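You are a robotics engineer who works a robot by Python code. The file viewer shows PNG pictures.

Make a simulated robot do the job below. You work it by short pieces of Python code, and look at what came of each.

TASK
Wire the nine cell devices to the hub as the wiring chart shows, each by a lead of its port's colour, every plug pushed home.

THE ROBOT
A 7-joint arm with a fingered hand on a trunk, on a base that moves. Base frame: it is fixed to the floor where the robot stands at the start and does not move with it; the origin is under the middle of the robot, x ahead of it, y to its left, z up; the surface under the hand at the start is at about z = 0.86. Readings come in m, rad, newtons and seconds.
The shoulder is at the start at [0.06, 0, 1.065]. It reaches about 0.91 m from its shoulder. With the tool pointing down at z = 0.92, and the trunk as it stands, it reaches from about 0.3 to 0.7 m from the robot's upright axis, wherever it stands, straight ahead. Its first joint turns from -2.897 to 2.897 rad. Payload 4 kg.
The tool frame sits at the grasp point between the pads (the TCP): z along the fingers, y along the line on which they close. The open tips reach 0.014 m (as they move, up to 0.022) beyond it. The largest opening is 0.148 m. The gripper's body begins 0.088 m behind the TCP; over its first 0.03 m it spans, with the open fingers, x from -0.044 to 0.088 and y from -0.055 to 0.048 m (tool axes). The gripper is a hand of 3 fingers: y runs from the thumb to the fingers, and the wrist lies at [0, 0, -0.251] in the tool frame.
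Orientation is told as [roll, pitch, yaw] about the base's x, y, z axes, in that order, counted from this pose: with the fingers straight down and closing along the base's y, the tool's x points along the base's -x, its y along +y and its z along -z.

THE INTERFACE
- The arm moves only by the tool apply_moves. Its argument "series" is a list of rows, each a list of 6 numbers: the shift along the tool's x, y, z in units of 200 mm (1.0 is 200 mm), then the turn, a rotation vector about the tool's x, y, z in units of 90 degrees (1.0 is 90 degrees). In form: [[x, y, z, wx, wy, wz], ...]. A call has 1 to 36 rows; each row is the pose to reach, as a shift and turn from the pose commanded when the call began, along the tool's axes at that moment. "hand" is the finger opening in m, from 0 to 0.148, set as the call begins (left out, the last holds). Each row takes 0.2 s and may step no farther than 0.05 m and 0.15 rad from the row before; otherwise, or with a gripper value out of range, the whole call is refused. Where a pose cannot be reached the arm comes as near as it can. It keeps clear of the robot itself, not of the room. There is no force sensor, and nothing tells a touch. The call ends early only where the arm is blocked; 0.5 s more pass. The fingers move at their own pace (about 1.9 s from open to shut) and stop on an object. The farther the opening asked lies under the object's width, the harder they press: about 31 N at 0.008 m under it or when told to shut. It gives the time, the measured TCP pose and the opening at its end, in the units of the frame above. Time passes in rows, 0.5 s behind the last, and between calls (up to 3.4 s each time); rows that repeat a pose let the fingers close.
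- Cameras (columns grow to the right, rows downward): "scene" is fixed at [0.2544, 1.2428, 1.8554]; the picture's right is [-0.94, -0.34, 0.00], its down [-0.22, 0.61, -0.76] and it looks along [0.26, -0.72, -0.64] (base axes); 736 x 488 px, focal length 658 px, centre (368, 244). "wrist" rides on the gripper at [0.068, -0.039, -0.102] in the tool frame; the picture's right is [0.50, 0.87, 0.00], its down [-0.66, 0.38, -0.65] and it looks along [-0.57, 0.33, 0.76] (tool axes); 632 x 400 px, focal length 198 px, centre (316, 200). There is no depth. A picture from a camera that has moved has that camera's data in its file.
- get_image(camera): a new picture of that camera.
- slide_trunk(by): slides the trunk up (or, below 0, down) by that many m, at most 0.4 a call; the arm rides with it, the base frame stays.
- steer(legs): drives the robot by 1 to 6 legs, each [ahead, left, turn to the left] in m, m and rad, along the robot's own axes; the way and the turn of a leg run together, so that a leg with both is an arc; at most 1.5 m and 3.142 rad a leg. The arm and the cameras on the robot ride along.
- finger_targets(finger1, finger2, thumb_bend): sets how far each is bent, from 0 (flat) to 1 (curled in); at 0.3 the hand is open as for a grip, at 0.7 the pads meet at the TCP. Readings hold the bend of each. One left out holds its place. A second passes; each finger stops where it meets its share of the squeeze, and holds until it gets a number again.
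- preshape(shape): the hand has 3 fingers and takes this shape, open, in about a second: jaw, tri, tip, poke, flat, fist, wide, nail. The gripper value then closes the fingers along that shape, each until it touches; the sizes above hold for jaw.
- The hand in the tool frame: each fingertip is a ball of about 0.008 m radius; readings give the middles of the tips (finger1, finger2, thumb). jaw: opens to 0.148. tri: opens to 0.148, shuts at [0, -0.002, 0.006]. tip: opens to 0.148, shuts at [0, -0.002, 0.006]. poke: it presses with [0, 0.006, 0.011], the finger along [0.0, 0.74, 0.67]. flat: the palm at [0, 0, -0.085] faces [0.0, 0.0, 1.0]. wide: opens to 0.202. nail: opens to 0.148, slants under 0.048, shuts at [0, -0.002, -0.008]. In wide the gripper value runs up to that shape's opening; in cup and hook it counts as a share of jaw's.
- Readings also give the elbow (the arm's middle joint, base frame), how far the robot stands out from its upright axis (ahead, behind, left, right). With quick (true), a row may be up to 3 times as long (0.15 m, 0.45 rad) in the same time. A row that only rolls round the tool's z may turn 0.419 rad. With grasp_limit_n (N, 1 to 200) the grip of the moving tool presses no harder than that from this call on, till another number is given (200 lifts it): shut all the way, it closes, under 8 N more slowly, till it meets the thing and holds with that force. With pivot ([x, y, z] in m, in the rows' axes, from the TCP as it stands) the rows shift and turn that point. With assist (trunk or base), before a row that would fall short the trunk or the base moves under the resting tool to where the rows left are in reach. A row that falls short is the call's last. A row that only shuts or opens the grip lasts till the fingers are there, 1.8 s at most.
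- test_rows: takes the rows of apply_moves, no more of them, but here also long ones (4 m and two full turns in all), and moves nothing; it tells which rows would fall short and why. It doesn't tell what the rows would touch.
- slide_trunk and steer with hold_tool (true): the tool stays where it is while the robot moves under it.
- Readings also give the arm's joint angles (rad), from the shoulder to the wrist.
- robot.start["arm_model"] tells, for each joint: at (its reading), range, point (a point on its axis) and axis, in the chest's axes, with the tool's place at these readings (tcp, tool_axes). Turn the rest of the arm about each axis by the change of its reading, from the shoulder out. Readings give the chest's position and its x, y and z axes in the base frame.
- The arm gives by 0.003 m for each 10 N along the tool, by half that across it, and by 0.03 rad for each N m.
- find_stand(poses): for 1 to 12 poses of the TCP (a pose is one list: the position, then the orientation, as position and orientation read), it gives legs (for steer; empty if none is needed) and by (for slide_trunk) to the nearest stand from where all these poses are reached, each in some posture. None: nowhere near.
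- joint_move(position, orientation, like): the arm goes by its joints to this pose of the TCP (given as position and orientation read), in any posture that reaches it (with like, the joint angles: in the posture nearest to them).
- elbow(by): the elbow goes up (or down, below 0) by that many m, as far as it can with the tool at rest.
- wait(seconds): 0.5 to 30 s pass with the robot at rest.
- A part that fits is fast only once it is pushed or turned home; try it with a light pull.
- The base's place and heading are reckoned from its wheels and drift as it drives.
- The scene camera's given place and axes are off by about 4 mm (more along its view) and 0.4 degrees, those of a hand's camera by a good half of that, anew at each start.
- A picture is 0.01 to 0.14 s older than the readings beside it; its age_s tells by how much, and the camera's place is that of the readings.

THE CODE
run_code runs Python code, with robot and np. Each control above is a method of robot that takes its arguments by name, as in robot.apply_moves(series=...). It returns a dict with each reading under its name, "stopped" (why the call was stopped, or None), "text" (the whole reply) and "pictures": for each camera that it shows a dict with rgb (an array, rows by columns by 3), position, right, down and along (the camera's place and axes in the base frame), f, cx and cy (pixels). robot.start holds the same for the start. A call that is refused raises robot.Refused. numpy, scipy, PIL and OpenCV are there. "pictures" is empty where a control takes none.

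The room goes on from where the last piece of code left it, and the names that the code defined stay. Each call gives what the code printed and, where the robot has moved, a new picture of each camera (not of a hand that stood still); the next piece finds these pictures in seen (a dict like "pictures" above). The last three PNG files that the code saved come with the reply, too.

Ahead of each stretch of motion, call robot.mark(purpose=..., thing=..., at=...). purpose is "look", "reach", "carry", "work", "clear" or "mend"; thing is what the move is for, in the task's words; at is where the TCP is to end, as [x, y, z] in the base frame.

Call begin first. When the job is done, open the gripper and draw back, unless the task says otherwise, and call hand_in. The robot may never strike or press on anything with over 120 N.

Request:
begin()

```text
The code runs in /workdir/runs/start0.
t: 0.0
position: [0.3862, -0.0882, 1.2616]
orientation: [-0.002, 0.0, -0.001]
width: 0.148
shape: jaw
bend: [0.3, 0.3, 0.3]
fingertips: [[0.0716, 0.0408, 0.0056], [-0.0704, 0.0408, 0.0053], [-0.0005, -0.0826, 0.0062]]
joint angles: [0.195, -0.016, -0.068, 1.353, -0.002, 1.805, -1.836]
elbow: [0.09, -0.0096, 1.4005]
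trunk travel left (down, up): [-0.5, 0.09]
robot x, y, heading: [0.003, 0.0004, -0.002]
stands out: [0.468, 0.285, 0.33, 0.261]
chest position: [-0.0004, 0.0009, 1.0646]
chest axes: [[1.0, 0.0, 0.0], [0.0, 1.0, -0.0001], [0.0, 0.0001, 1.0]]
at 0 s; pictures: scene, wrist
```

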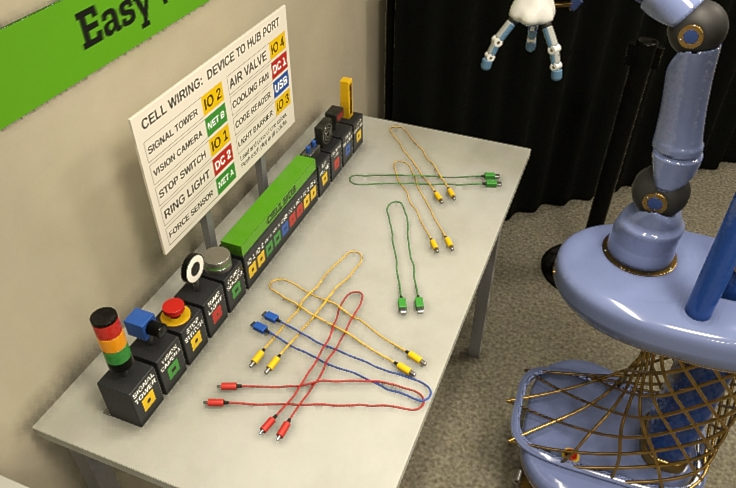

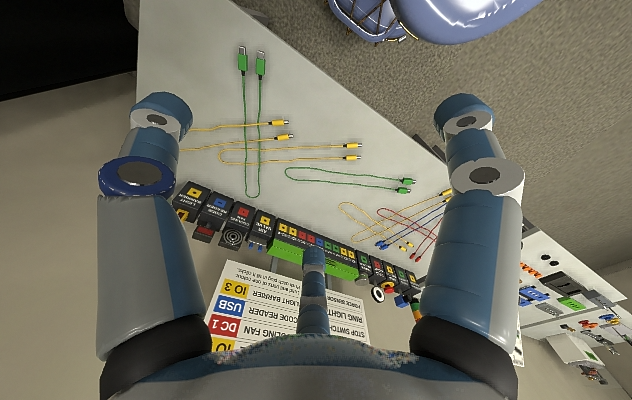

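```python
import numpy as np, cv2
from PIL import Image
print(robot.start.keys())
for k,v in robot.start.items():
    if k not in('pictures','text'): print(k,v)
P=robot.start['pictures']
for c in P:
    print(c,{k:(v if k!='rgb' else v.shape) for k,v in P[c].items()})
def crop(rgb,box,s,name):
    x0,y0,x1,y1=box
    im=Image.fromarray(rgb[y0:y1,x0:x1]).resize(((x1-x0)*s,(y1-y0)*s),Image.LANCZOS)
    im.save(name)
crop(P['scene']['rgb'],(110,0,390,260),4,'a.png')
crop(P['scene']['rgb'],(70,130,350,440),4,'b.png')
crop(P['wrist']['rgb'],(160,170,450,350),5,'c.png')
```

```text
dict_keys(['stopped', 'text', 't', 'position', 'orientation', 'width', 'shape', 'bend', 'fingertips', 'joint angles', 'elbow', 'trunk travel left (down, up)', 'robot x, y, heading', 'stands out', 'chest position', 'chest axes', 'pictures', 'arm_model'])
stopped None
t 0.0
position [0.3862, -0.0882, 1.2616]
orientation [-0.002, 0.0, -0.001]
width 0.148
shape jaw
bend [0.3, 0.3, 0.3]
fingertips [[0.0716, 0.0408, 0.0056], [-0.0704, 0.0408, 0.0053], [-0.0005, -0.0826, 0.0062]]
joint angles [0.195, -0.016, -0.068, 1.353, -0.002, 1.805, -1.836]
elbow [0.09, -0.0096, 1.4005]
trunk travel left (down, up) [-0.5, 0.09]
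robot x, y, heading [0.003, 0.0004, -0.002]
stands out [0.468, 0.285, 0.33, 0.261]
chest position [-0.0004, 0.0009, 1.0646]
chest axes [[1.0, 0.0, 0.0], [0.0, 1.0, -0.0001], [0.0, 0.0001, 1.0]]
arm_model {'at': [0.19583, -0.01501, -0.06877, 1.35228, -0.00122, 1.80432, -1.83574], 'range': [[-2.86234, 2.86234], [-1.46608, 2.05949], [-2.56563, 2.56563], [0.03491, 2.56563], [-2.86234, 2.86234], [-2.00713, 2.00713], [-3.00197, 3.00197]], 'point': [[0.06, 0.0, -0.1617], [0.06, -0.0001, 0.0002], [0.0585, 0.0002, 0.1012], [0.0902, -0.0086, 0.3373], [0.1793, -0.0328, 0.3968], [0.3857, -0.0888, 0.4477], [0.3857, -0.0888, 0.3777]], 'axis': [[0.0, 0.0001, -1.0], [0.1945, 0.9809, 0.0001], [-0.0148, 0.0029, 0.9999], [0.2614, 0.9652, 0.0011], [0.939, -0.2545, 0.2314], [0.2616, 0.9652, 0.0], [0.0001, -0.0001, -1.0]], 'slides': [False, False, False, False, False, False, False], 'tcp': [0.3858, -0.0888, 0.197], 'tool_axes': [[-1.0, -0.0002, -0.0001], [-0.0002, 1.0, -0.0001], [0.0001, -0.0001, -1.0]]}
scene {'position': array([0.2544, 1.2428, 1.8554]), 'right': array([-0.9415, -0.3371,  0.    ]), 'down': array([-0.2172,  0.6067, -0.7646]), 'along': array([ 0.2577, -0.7199, -0.6445]), 'f': 657.6, 'cx': 368.0, 'cy': 244.0, 'age_s': 0.086, 'rgb': (488, 736, 3)}
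wrist {'position': array([ 0.3162, -0.1279,  1.3624]), 'right': array([-5.00e-01,  8.66e-01, -2.00e-04]), 'down': array([0.6547, 0.378 , 0.6546]), 'along': array([ 0.567 ,  0.3272, -0.756 ]), 'f': 198.0, 'cx': 316.0, 'cy': 200.0, 'age_s': 0.044, 'rgb': (400, 632, 3)}
at 0 s; pictures: a.png, b.png, c.png
```

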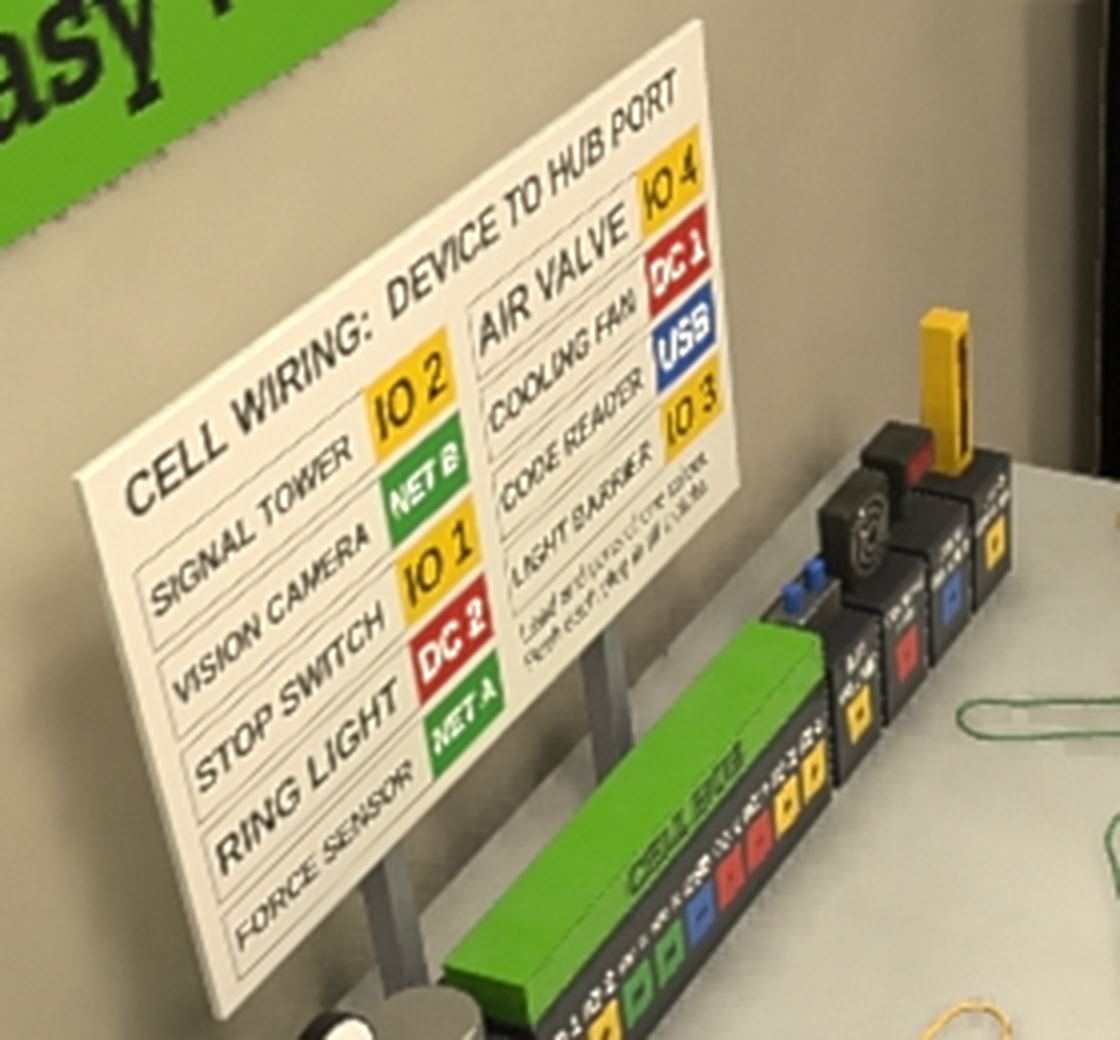

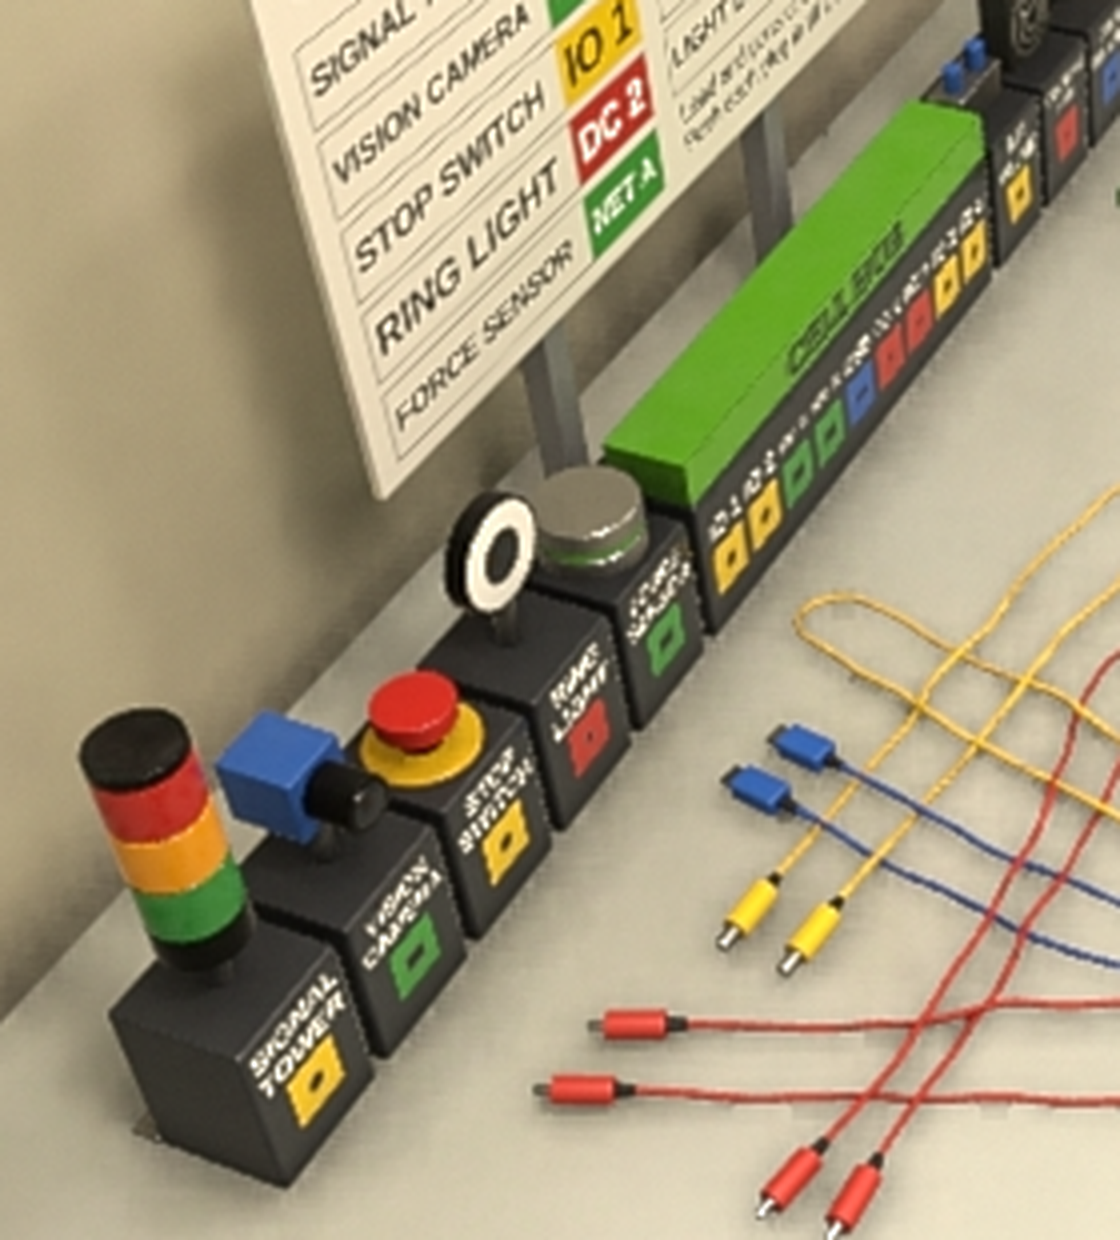

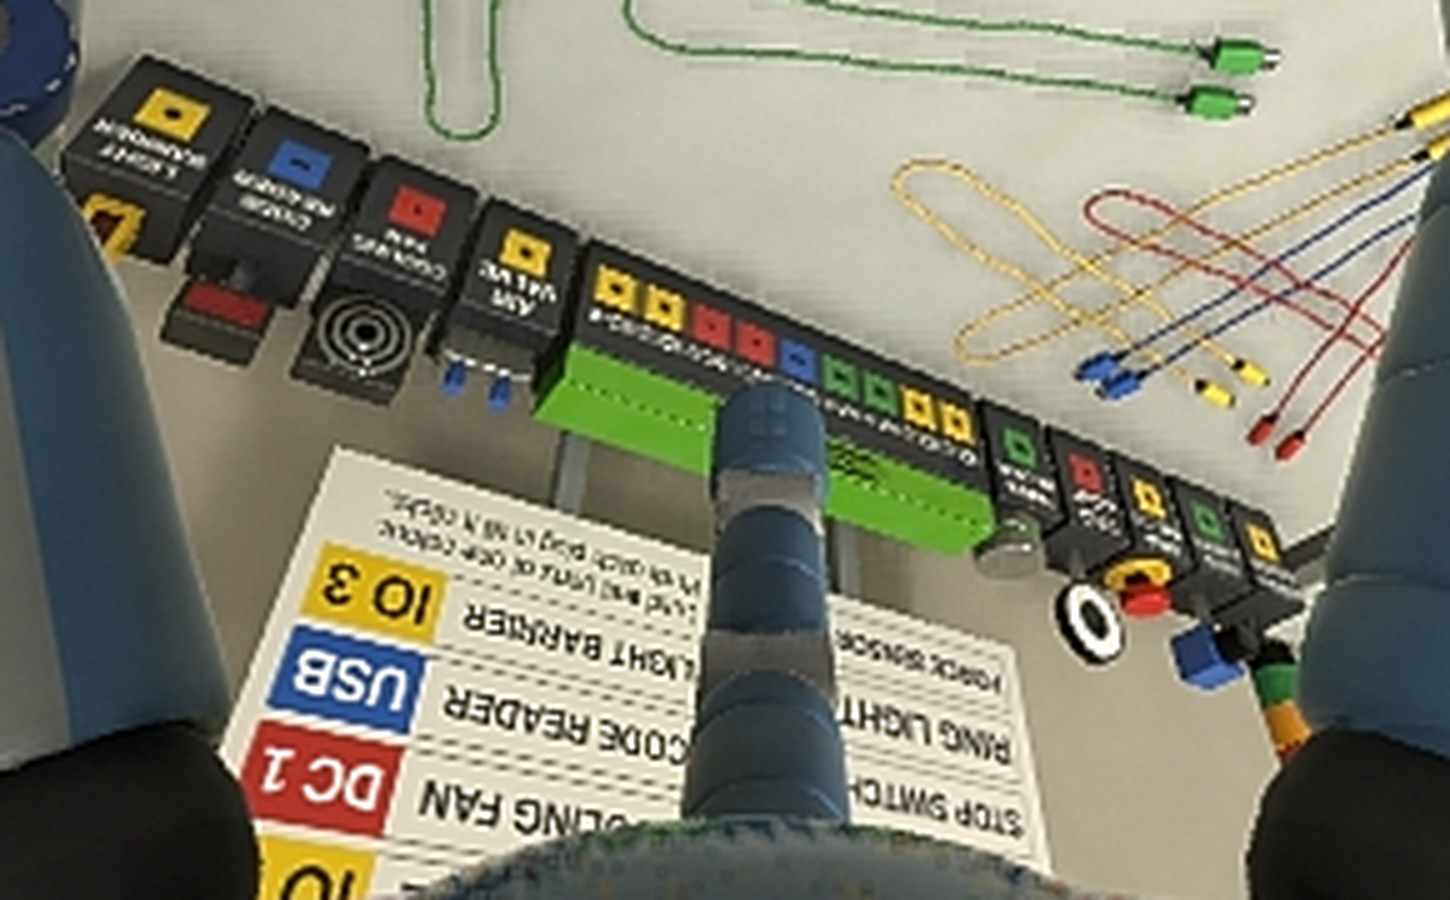

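```python
def ray(c,u,v):
    d=np.array(c['along'])+ (u-c['cx'])/c['f']*np.array(c['right'])+(v-c['cy'])/c['f']*np.array(c['down'])
    return np.array(c['position'],float),d/np.linalg.norm(d)
def onz(c,u,v,z):
    o,d=ray(c,u,v); return o+d*(z-o[2])/d[2]
def onx(c,u,v,x):
    o,d=ray(c,u,v); return o+d*(x-o[0])/d[0]
def proj(c,p):
    q=np.asarray(p,float)-c['position']
    a=q@c['along']
    return np.stack([c['cx']+c['f']*(q@c['right'])/a, c['cy']+c['f']*(q@c['down'])/a],-1)
def tri(obs):
    A=np.zeros((3,3));b=np.zeros(3)
    for c,u,v in obs:
        o,d=ray(c,u,v);M=np.eye(3)-np.outer(d,d);A+=M;b+=M@o
    p=np.linalg.solve(A,b)
    return p,[np.round(proj(c,p)-[u,v],1) for c,u,v in obs]
def topview(c,z,xr,yr,res,name=None,grid=0.05):
    # image up = +x, left = +y
    xs=np.arange(xr[1],xr[0],-res); ys=np.arange(yr[1],yr[0],-res)
    X,Y=np.meshgrid(xs,ys,indexing='ij')
    pts=np.stack([X,Y,np.full_like(X,z)],-1)
    uv=proj(c,pts).astype(np.float32)
    im=cv2.remap(c['rgb'],uv[...,0]-0.5,uv[...,1]-0.5,cv2.INTER_CUBIC)
    if grid:
        for x in np.arange(np.ceil(xr[0]/grid)*grid,xr[1],grid):
            r=int(round((xr[1]-x)/res)); cv2.line(im,(0,r),(12,r),(255,0,255),1); cv2.putText(im,'%.3f'%x,(14,r+4),0,0.4,(255,0,255),1)
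            for y in np.arange(np.ceil(yr[0]/grid)*grid,yr[1],grid):
                cc=int(round((yr[1]-y)/res)); cv2.drawMarker(im,(cc,r),(255,0,255),cv2.MARKER_CROSS,5,1)
        for y in np.arange(np.ceil(yr[0]/grid)*grid,yr[1],grid):
            cc=int(round((yr[1]-y)/res)); cv2.putText(im,'%.2f'%y,(cc-15,12),0,0.4,(255,0,255),1)
    if name: Image.fromarray(im).save(name)
    return im
S0=P['scene'];W0=P['wrist']
topview(S0,0.865,(0.25,0.9),(-0.6,0.7),0.001,'a.png')
topview(W0,0.865,(0.25,0.9),(-0.6,0.7),0.001,'b.png')
crop(S0['rgb'],(190,100,520,450),4,'c.png')
```

```text
at 0 s; pictures: a.png, b.png, c.png
```

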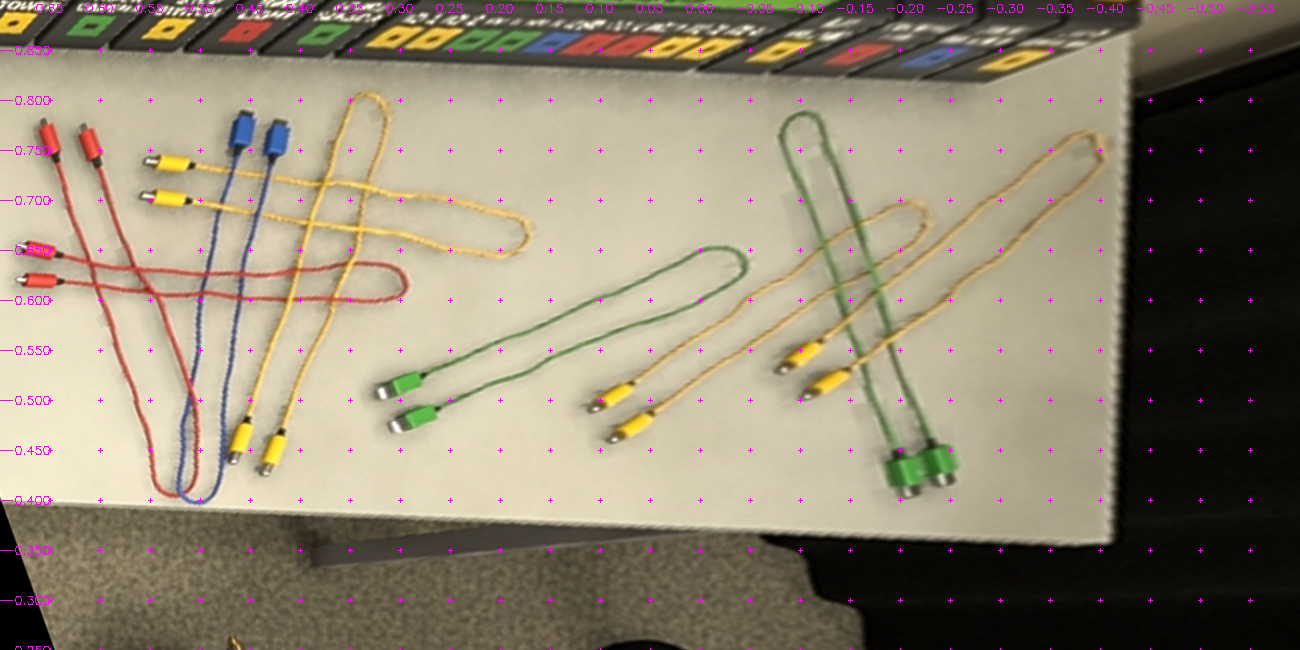

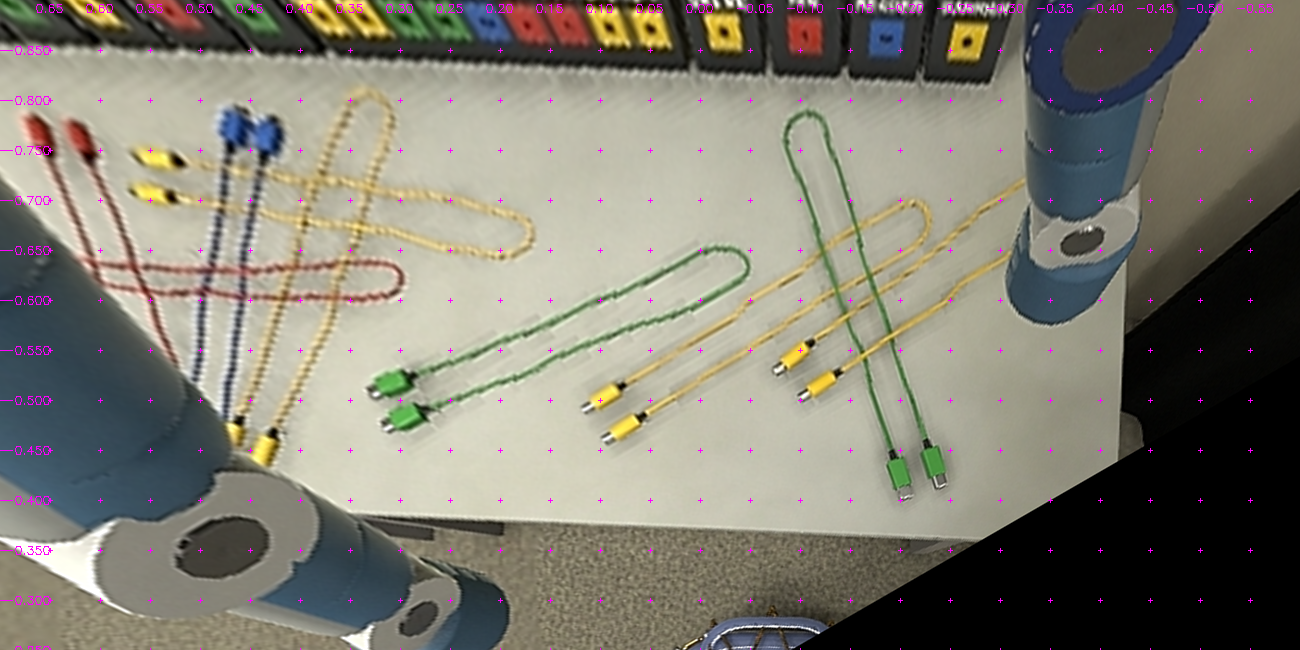

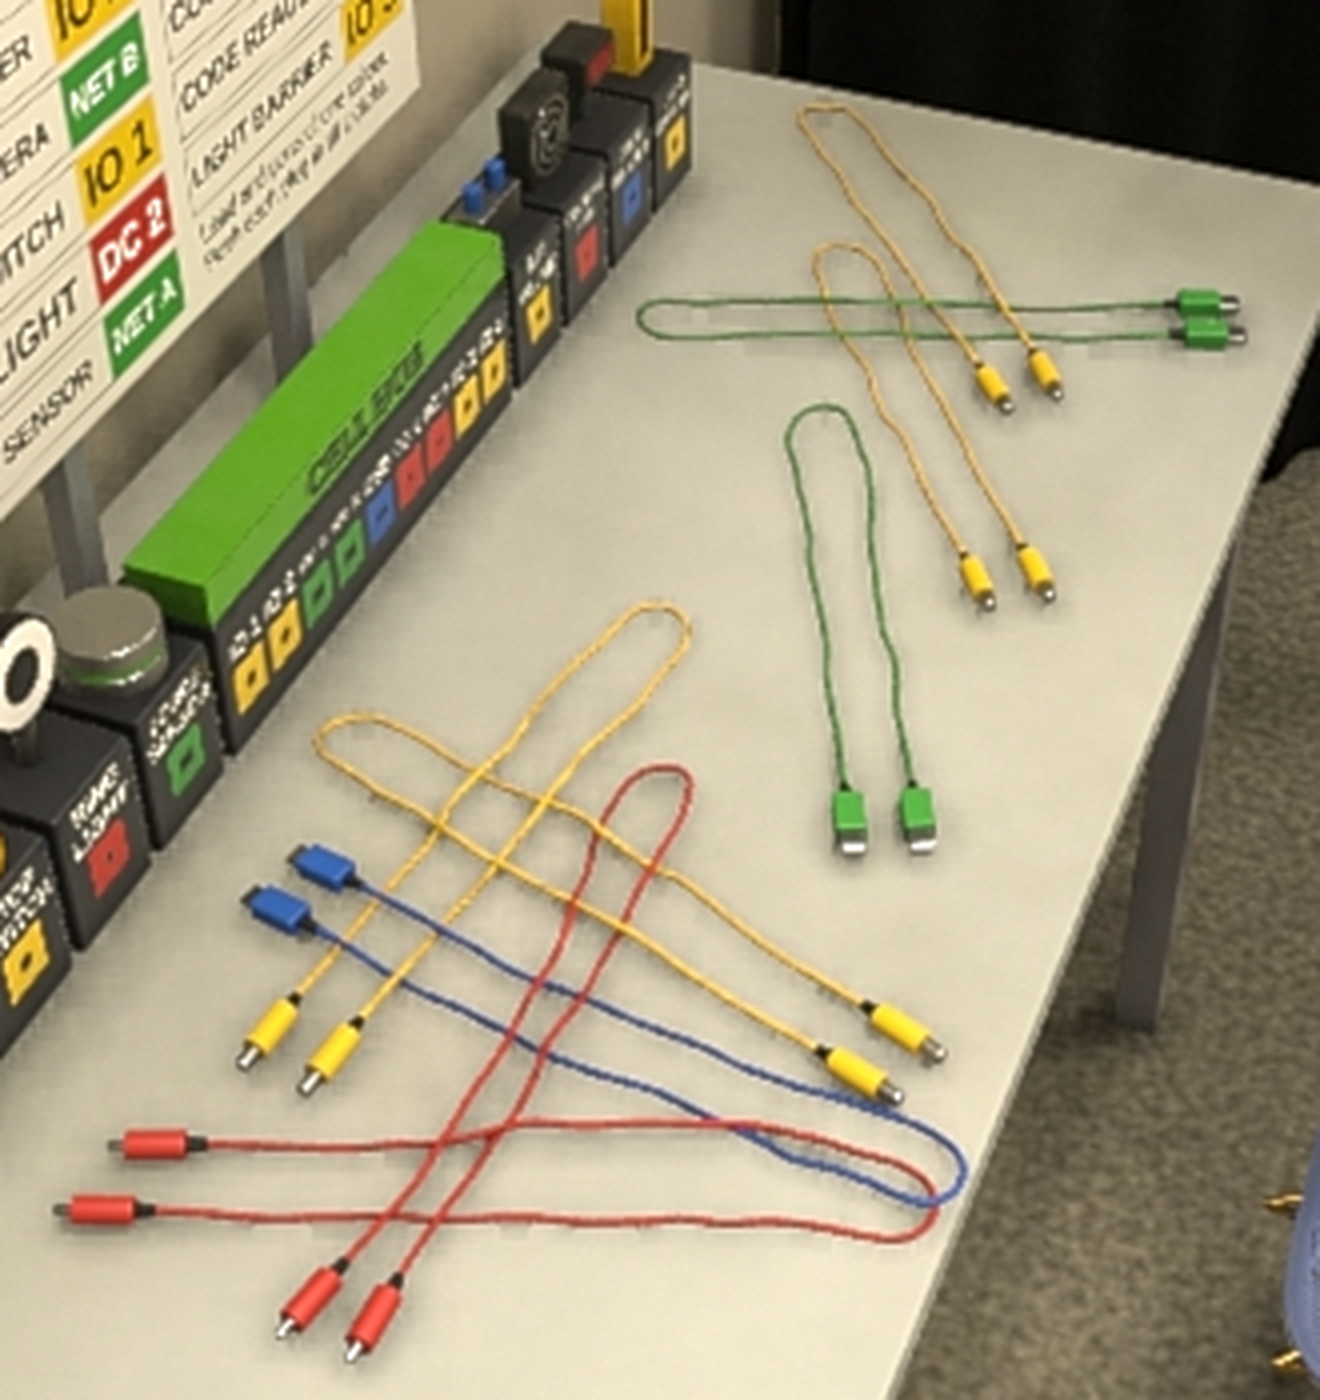

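```python
names=['tower','vision','stop','ring','force','IO1','IO2','NETA','NETB','USB','DC1','DC2','IO3','IO4','valve','fan','reader','barrier']
sp=[(149.0,400.5),(173.75,369.5),(196.25,340.75),(217,314.25),(236,290),(252.75,269),(261,258.75),(269.25,249.25),(277.25,239.25),(285,229.5),(292.5,220),(299.75,210.75),(306.75,201.75),(313.25,193),(324.5,179),(336.5,164),(347.75,149.5),(358.5,135.75)]
wp=[(1262,541),(1207,520),(1148,497),(1085,473),(1019,447),(956,423),(918,408),(880,393),(840,376),(798,360),(755,343),(711,325),(664,307),(617,288),(526,252),(417,209),(299,164),(173,113)]
wp=[(160+a/5,170+b/5) for a,b in wp]
port0={}
for n,s,w in zip(names,sp,wp):
    p,r=tri([(S0,*s),(W0,*w)]); port0[n]=p; print(n,np.round(p,4),r)
A=np.array([port0[n] for n in names]); print(np.polyfit(A[:,1],A[:,0],1), np.diff(A[:,1]).round(4))
crop(W0['rgb'],(170,30,320,210),7,'a.png')
crop(S0['rgb'],(190,290,330,450),8,'b.png')
crop(S0['rgb'],(380,160,520,330),8,'c.png')
```

```text
tower [0.8563 0.7066 0.8996] [array([-0.3, -0.4]), array([ 0.1, -0.2])]
vision [0.8533 0.6323 0.9001] [array([-0.4, -0.5]), array([ 0.1, -0.2])]
stop [0.8507 0.5575 0.9001] [array([-0.3, -0.4]), array([ 0.1, -0.2])]
ring [0.8483 0.4824 0.9004] [array([-0.3, -0.4]), array([ 0.1, -0.2])]
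force [0.8456 0.4079 0.9004] [array([-0.2, -0.2]), array([ 0.1, -0.2])]
IO1 [0.8417 0.3398 0.9023] [array([-0.2, -0.2]), array([ 0.1, -0.2])]
IO2 [0.8411 0.3023 0.901 ] [array([-0.2, -0.3]), array([ 0.1, -0.2])]
NETA [0.8398 0.2657 0.9   ] [array([-0.4, -0.5]), array([ 0.2, -0.4])]
NETB [0.8382 0.2275 0.8993] [array([-0.3, -0.4]), array([ 0.2, -0.3])]
USB [0.8369 0.1892 0.8993] [array([-0.4, -0.5]), array([ 0.2, -0.3])]
DC1 [0.8353 0.1511 0.8995] [array([-0.3, -0.4]), array([ 0.2, -0.3])]
DC2 [0.8334 0.1131 0.8997] [array([-0.2, -0.3]), array([ 0.1, -0.2])]
IO3 [0.832  0.0745 0.9001] [array([-0.2, -0.3]), array([ 0.1, -0.2])]
IO4 [0.8305 0.037  0.9005] [array([-0., -0.]), array([ 0., -0.])]
valve [ 0.8288 -0.031   0.8992] [array([-0.1, -0.1]), array([ 0.1, -0.1])]
fan [ 0.8262 -0.107   0.8985] [array([-0.1, -0.1]), array([ 0.1, -0.1])]
reader [ 0.8234 -0.1824  0.8995] [array([-0.1, -0.1]), array([ 0.1, -0.1])]
barrier [ 0.8193 -0.257   0.9005] [array([0.1, 0.2]), array([-0.1,  0.1])]
[0.03777519 0.829613  ] [-0.0743 -0.0749 -0.0751 -0.0744 -0.0682 -0.0374 -0.0367 -0.0382 -0.0383
 -0.0382 -0.038  -0.0385 -0.0376 -0.068  -0.076  -0.0755 -0.0746]
at 0 s; pictures: a.png, b.png, c.png
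```

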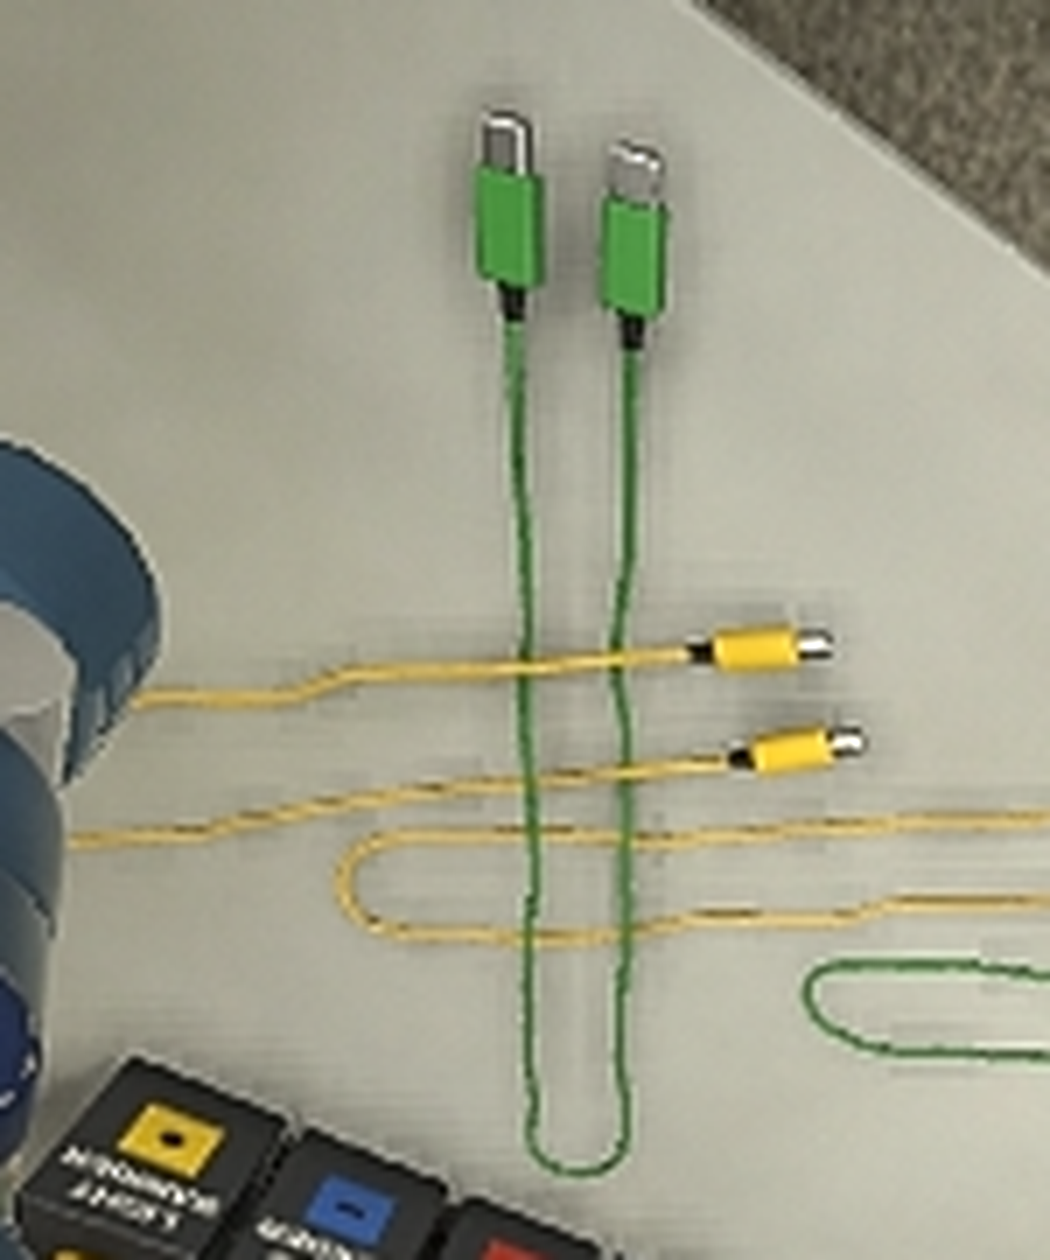

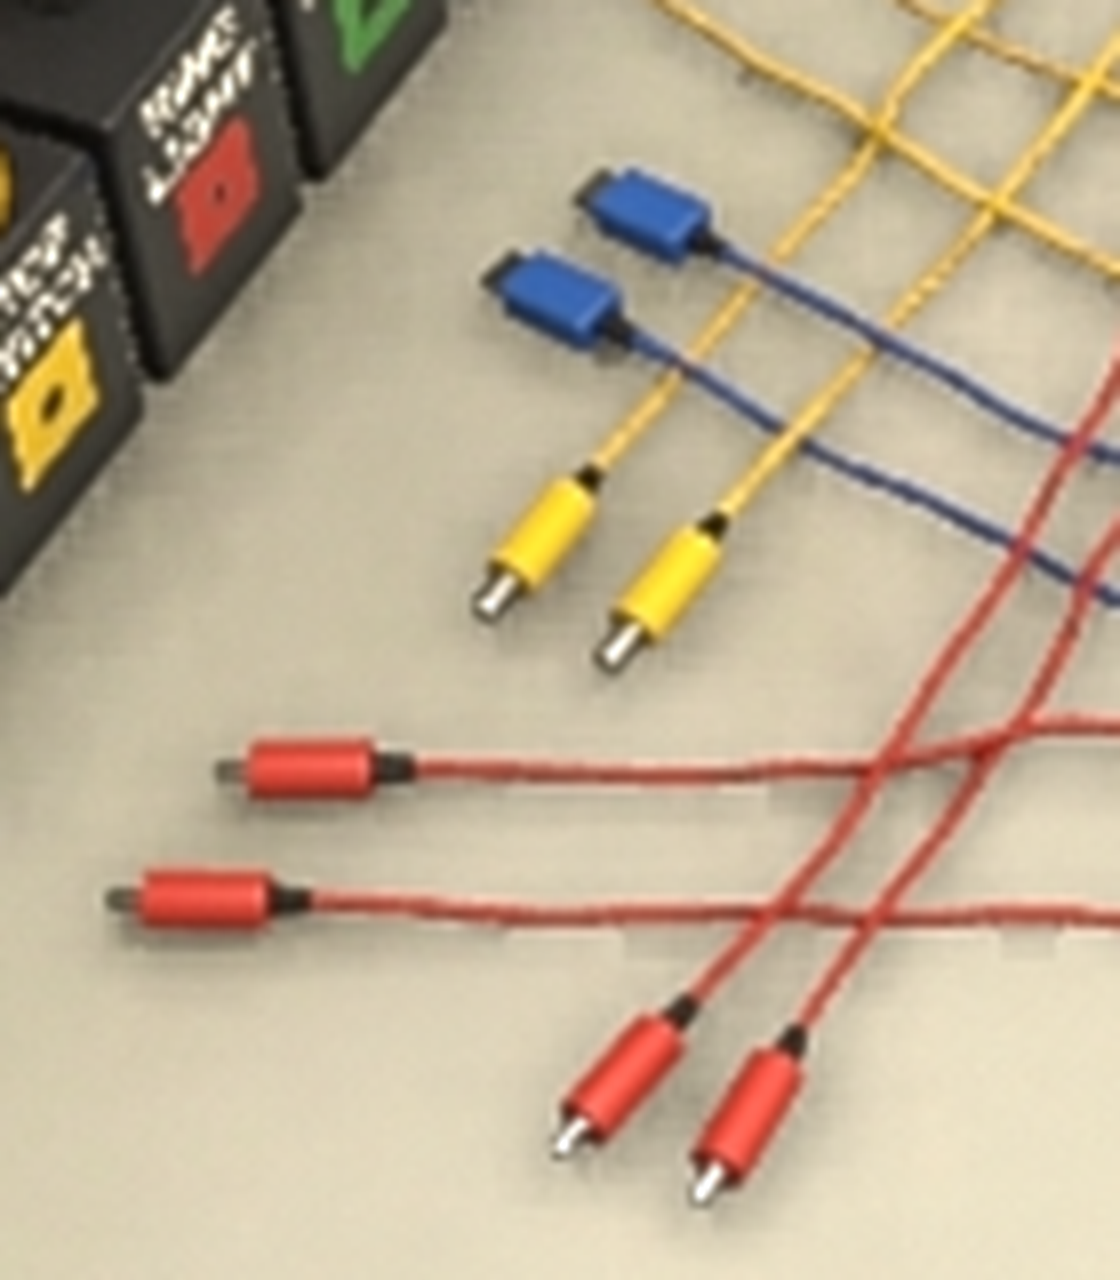

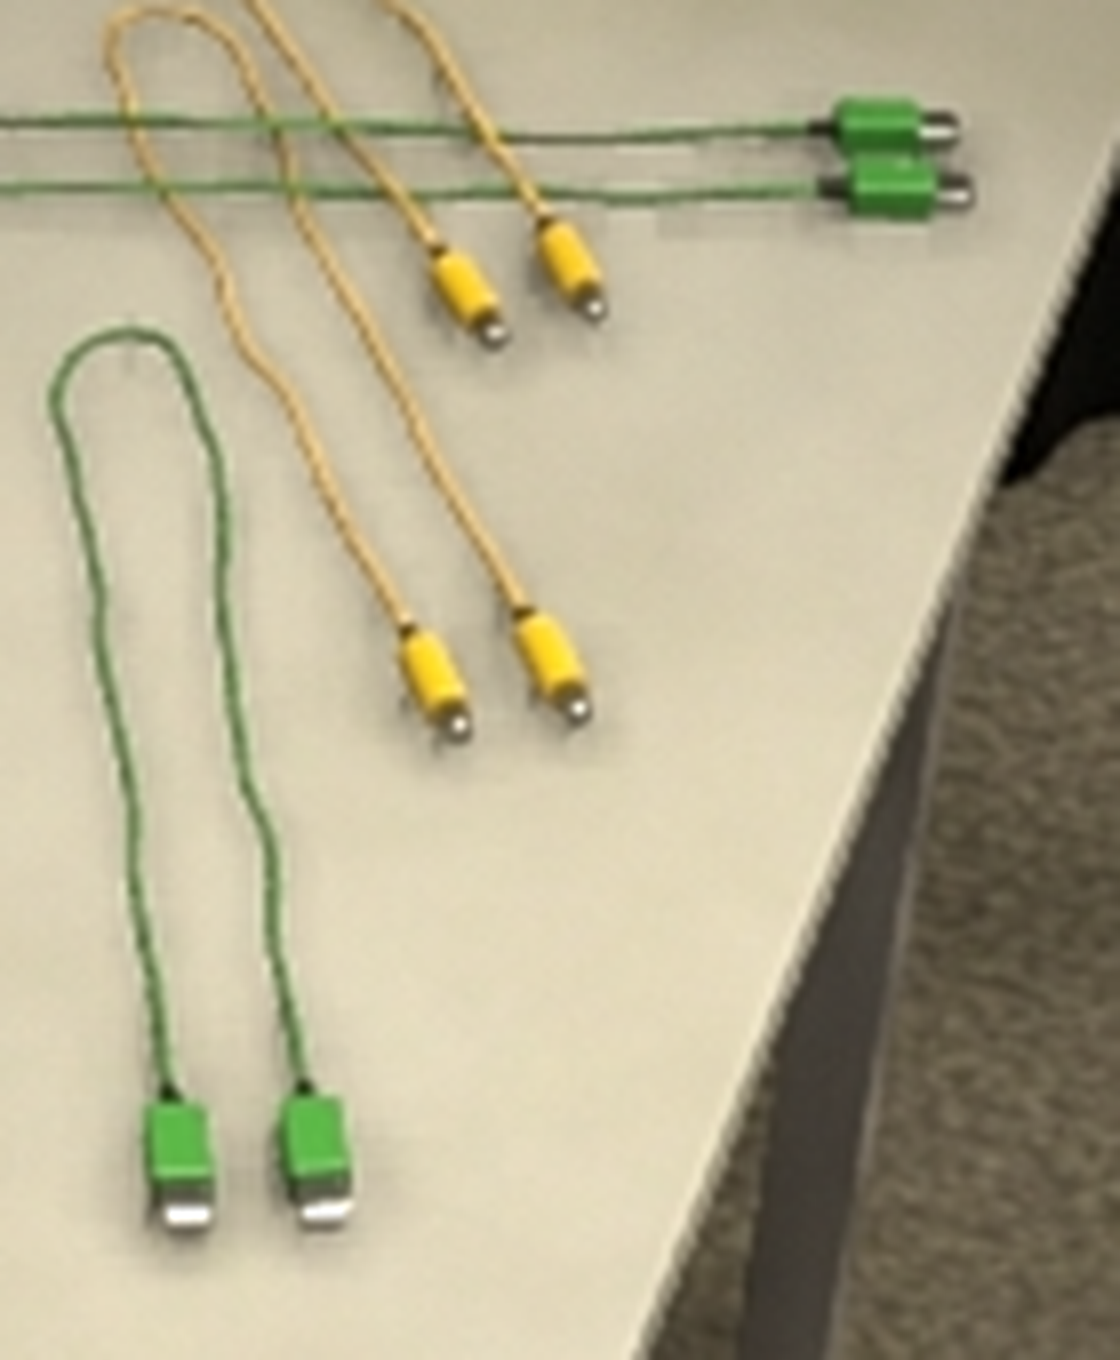

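```python
crop(S0['rgb'],(460,0,600,100),9,'a.png')
Image.fromarray(W0['rgb']).resize((632*2,800),Image.LANCZOS).save('b.png')
# front elevation of the row of devices, from both cameras
def face_view(c,off,yr,zr,res):
    ys=np.arange(yr[1],yr[0],-res); zs=np.arange(zr[1],zr[0],-res)
    Z,Y=np.meshgrid(zs,ys,indexing='ij')
    X=0.8296+0.0378*Y+off
    uv=proj(c,np.stack([X,Y,Z],-1)).astype(np.float32)
    im=cv2.remap(c['rgb'],uv[...,0]-0.5,uv[...,1]-0.5,cv2.INTER_CUBIC)
    for z in np.arange(0.86,zr[1],0.02):
        r=int(round((zr[1]-z)/res)); cv2.line(im,(0,r),(8,r),(255,0,255),1); cv2.putText(im,'%.2f'%z,(10,r+4),0,0.4,(255,0,255),1)
    return im
im=np.vstack([face_view(S0,0,(-0.35,0.8),(0.84,1.1),0.0008),face_view(W0,0,(-0.35,0.8),(0.84,1.1),0.0008)])
Image.fromarray(im).save('c.png')
for z in (0.75,0.8,0.85,0.9): print(z,onz(S0,553,260,z).round(3),onz(S0,640,260,z).round(3))
for z in (0.1,0.2,0.3,0.4): print(z,onz(S0,512,420,z).round(3))
import inspect
print([m for m in dir(robot) if not m.startswith('_')])
```

```text
0.75 [ 0.234 -0.091  0.75 ] [ 0.026 -0.165  0.75 ]
0.8 [ 0.235 -0.03   0.8  ] [ 0.036 -0.101  0.8  ]
0.85 [0.236 0.03  0.85 ] [ 0.047 -0.038  0.85 ]
0.9 [0.236 0.09  0.9  ] [0.057 0.026 0.9  ]
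0.1 [ 0.241 -0.062  0.1  ]
0.2 [0.242 0.012 0.2  ]
0.3 [0.242 0.086 0.3  ]
0.4 [0.243 0.161 0.4  ]
['Refused', 'start']
at 0 s; pictures: a.png, b.png, c.png
```

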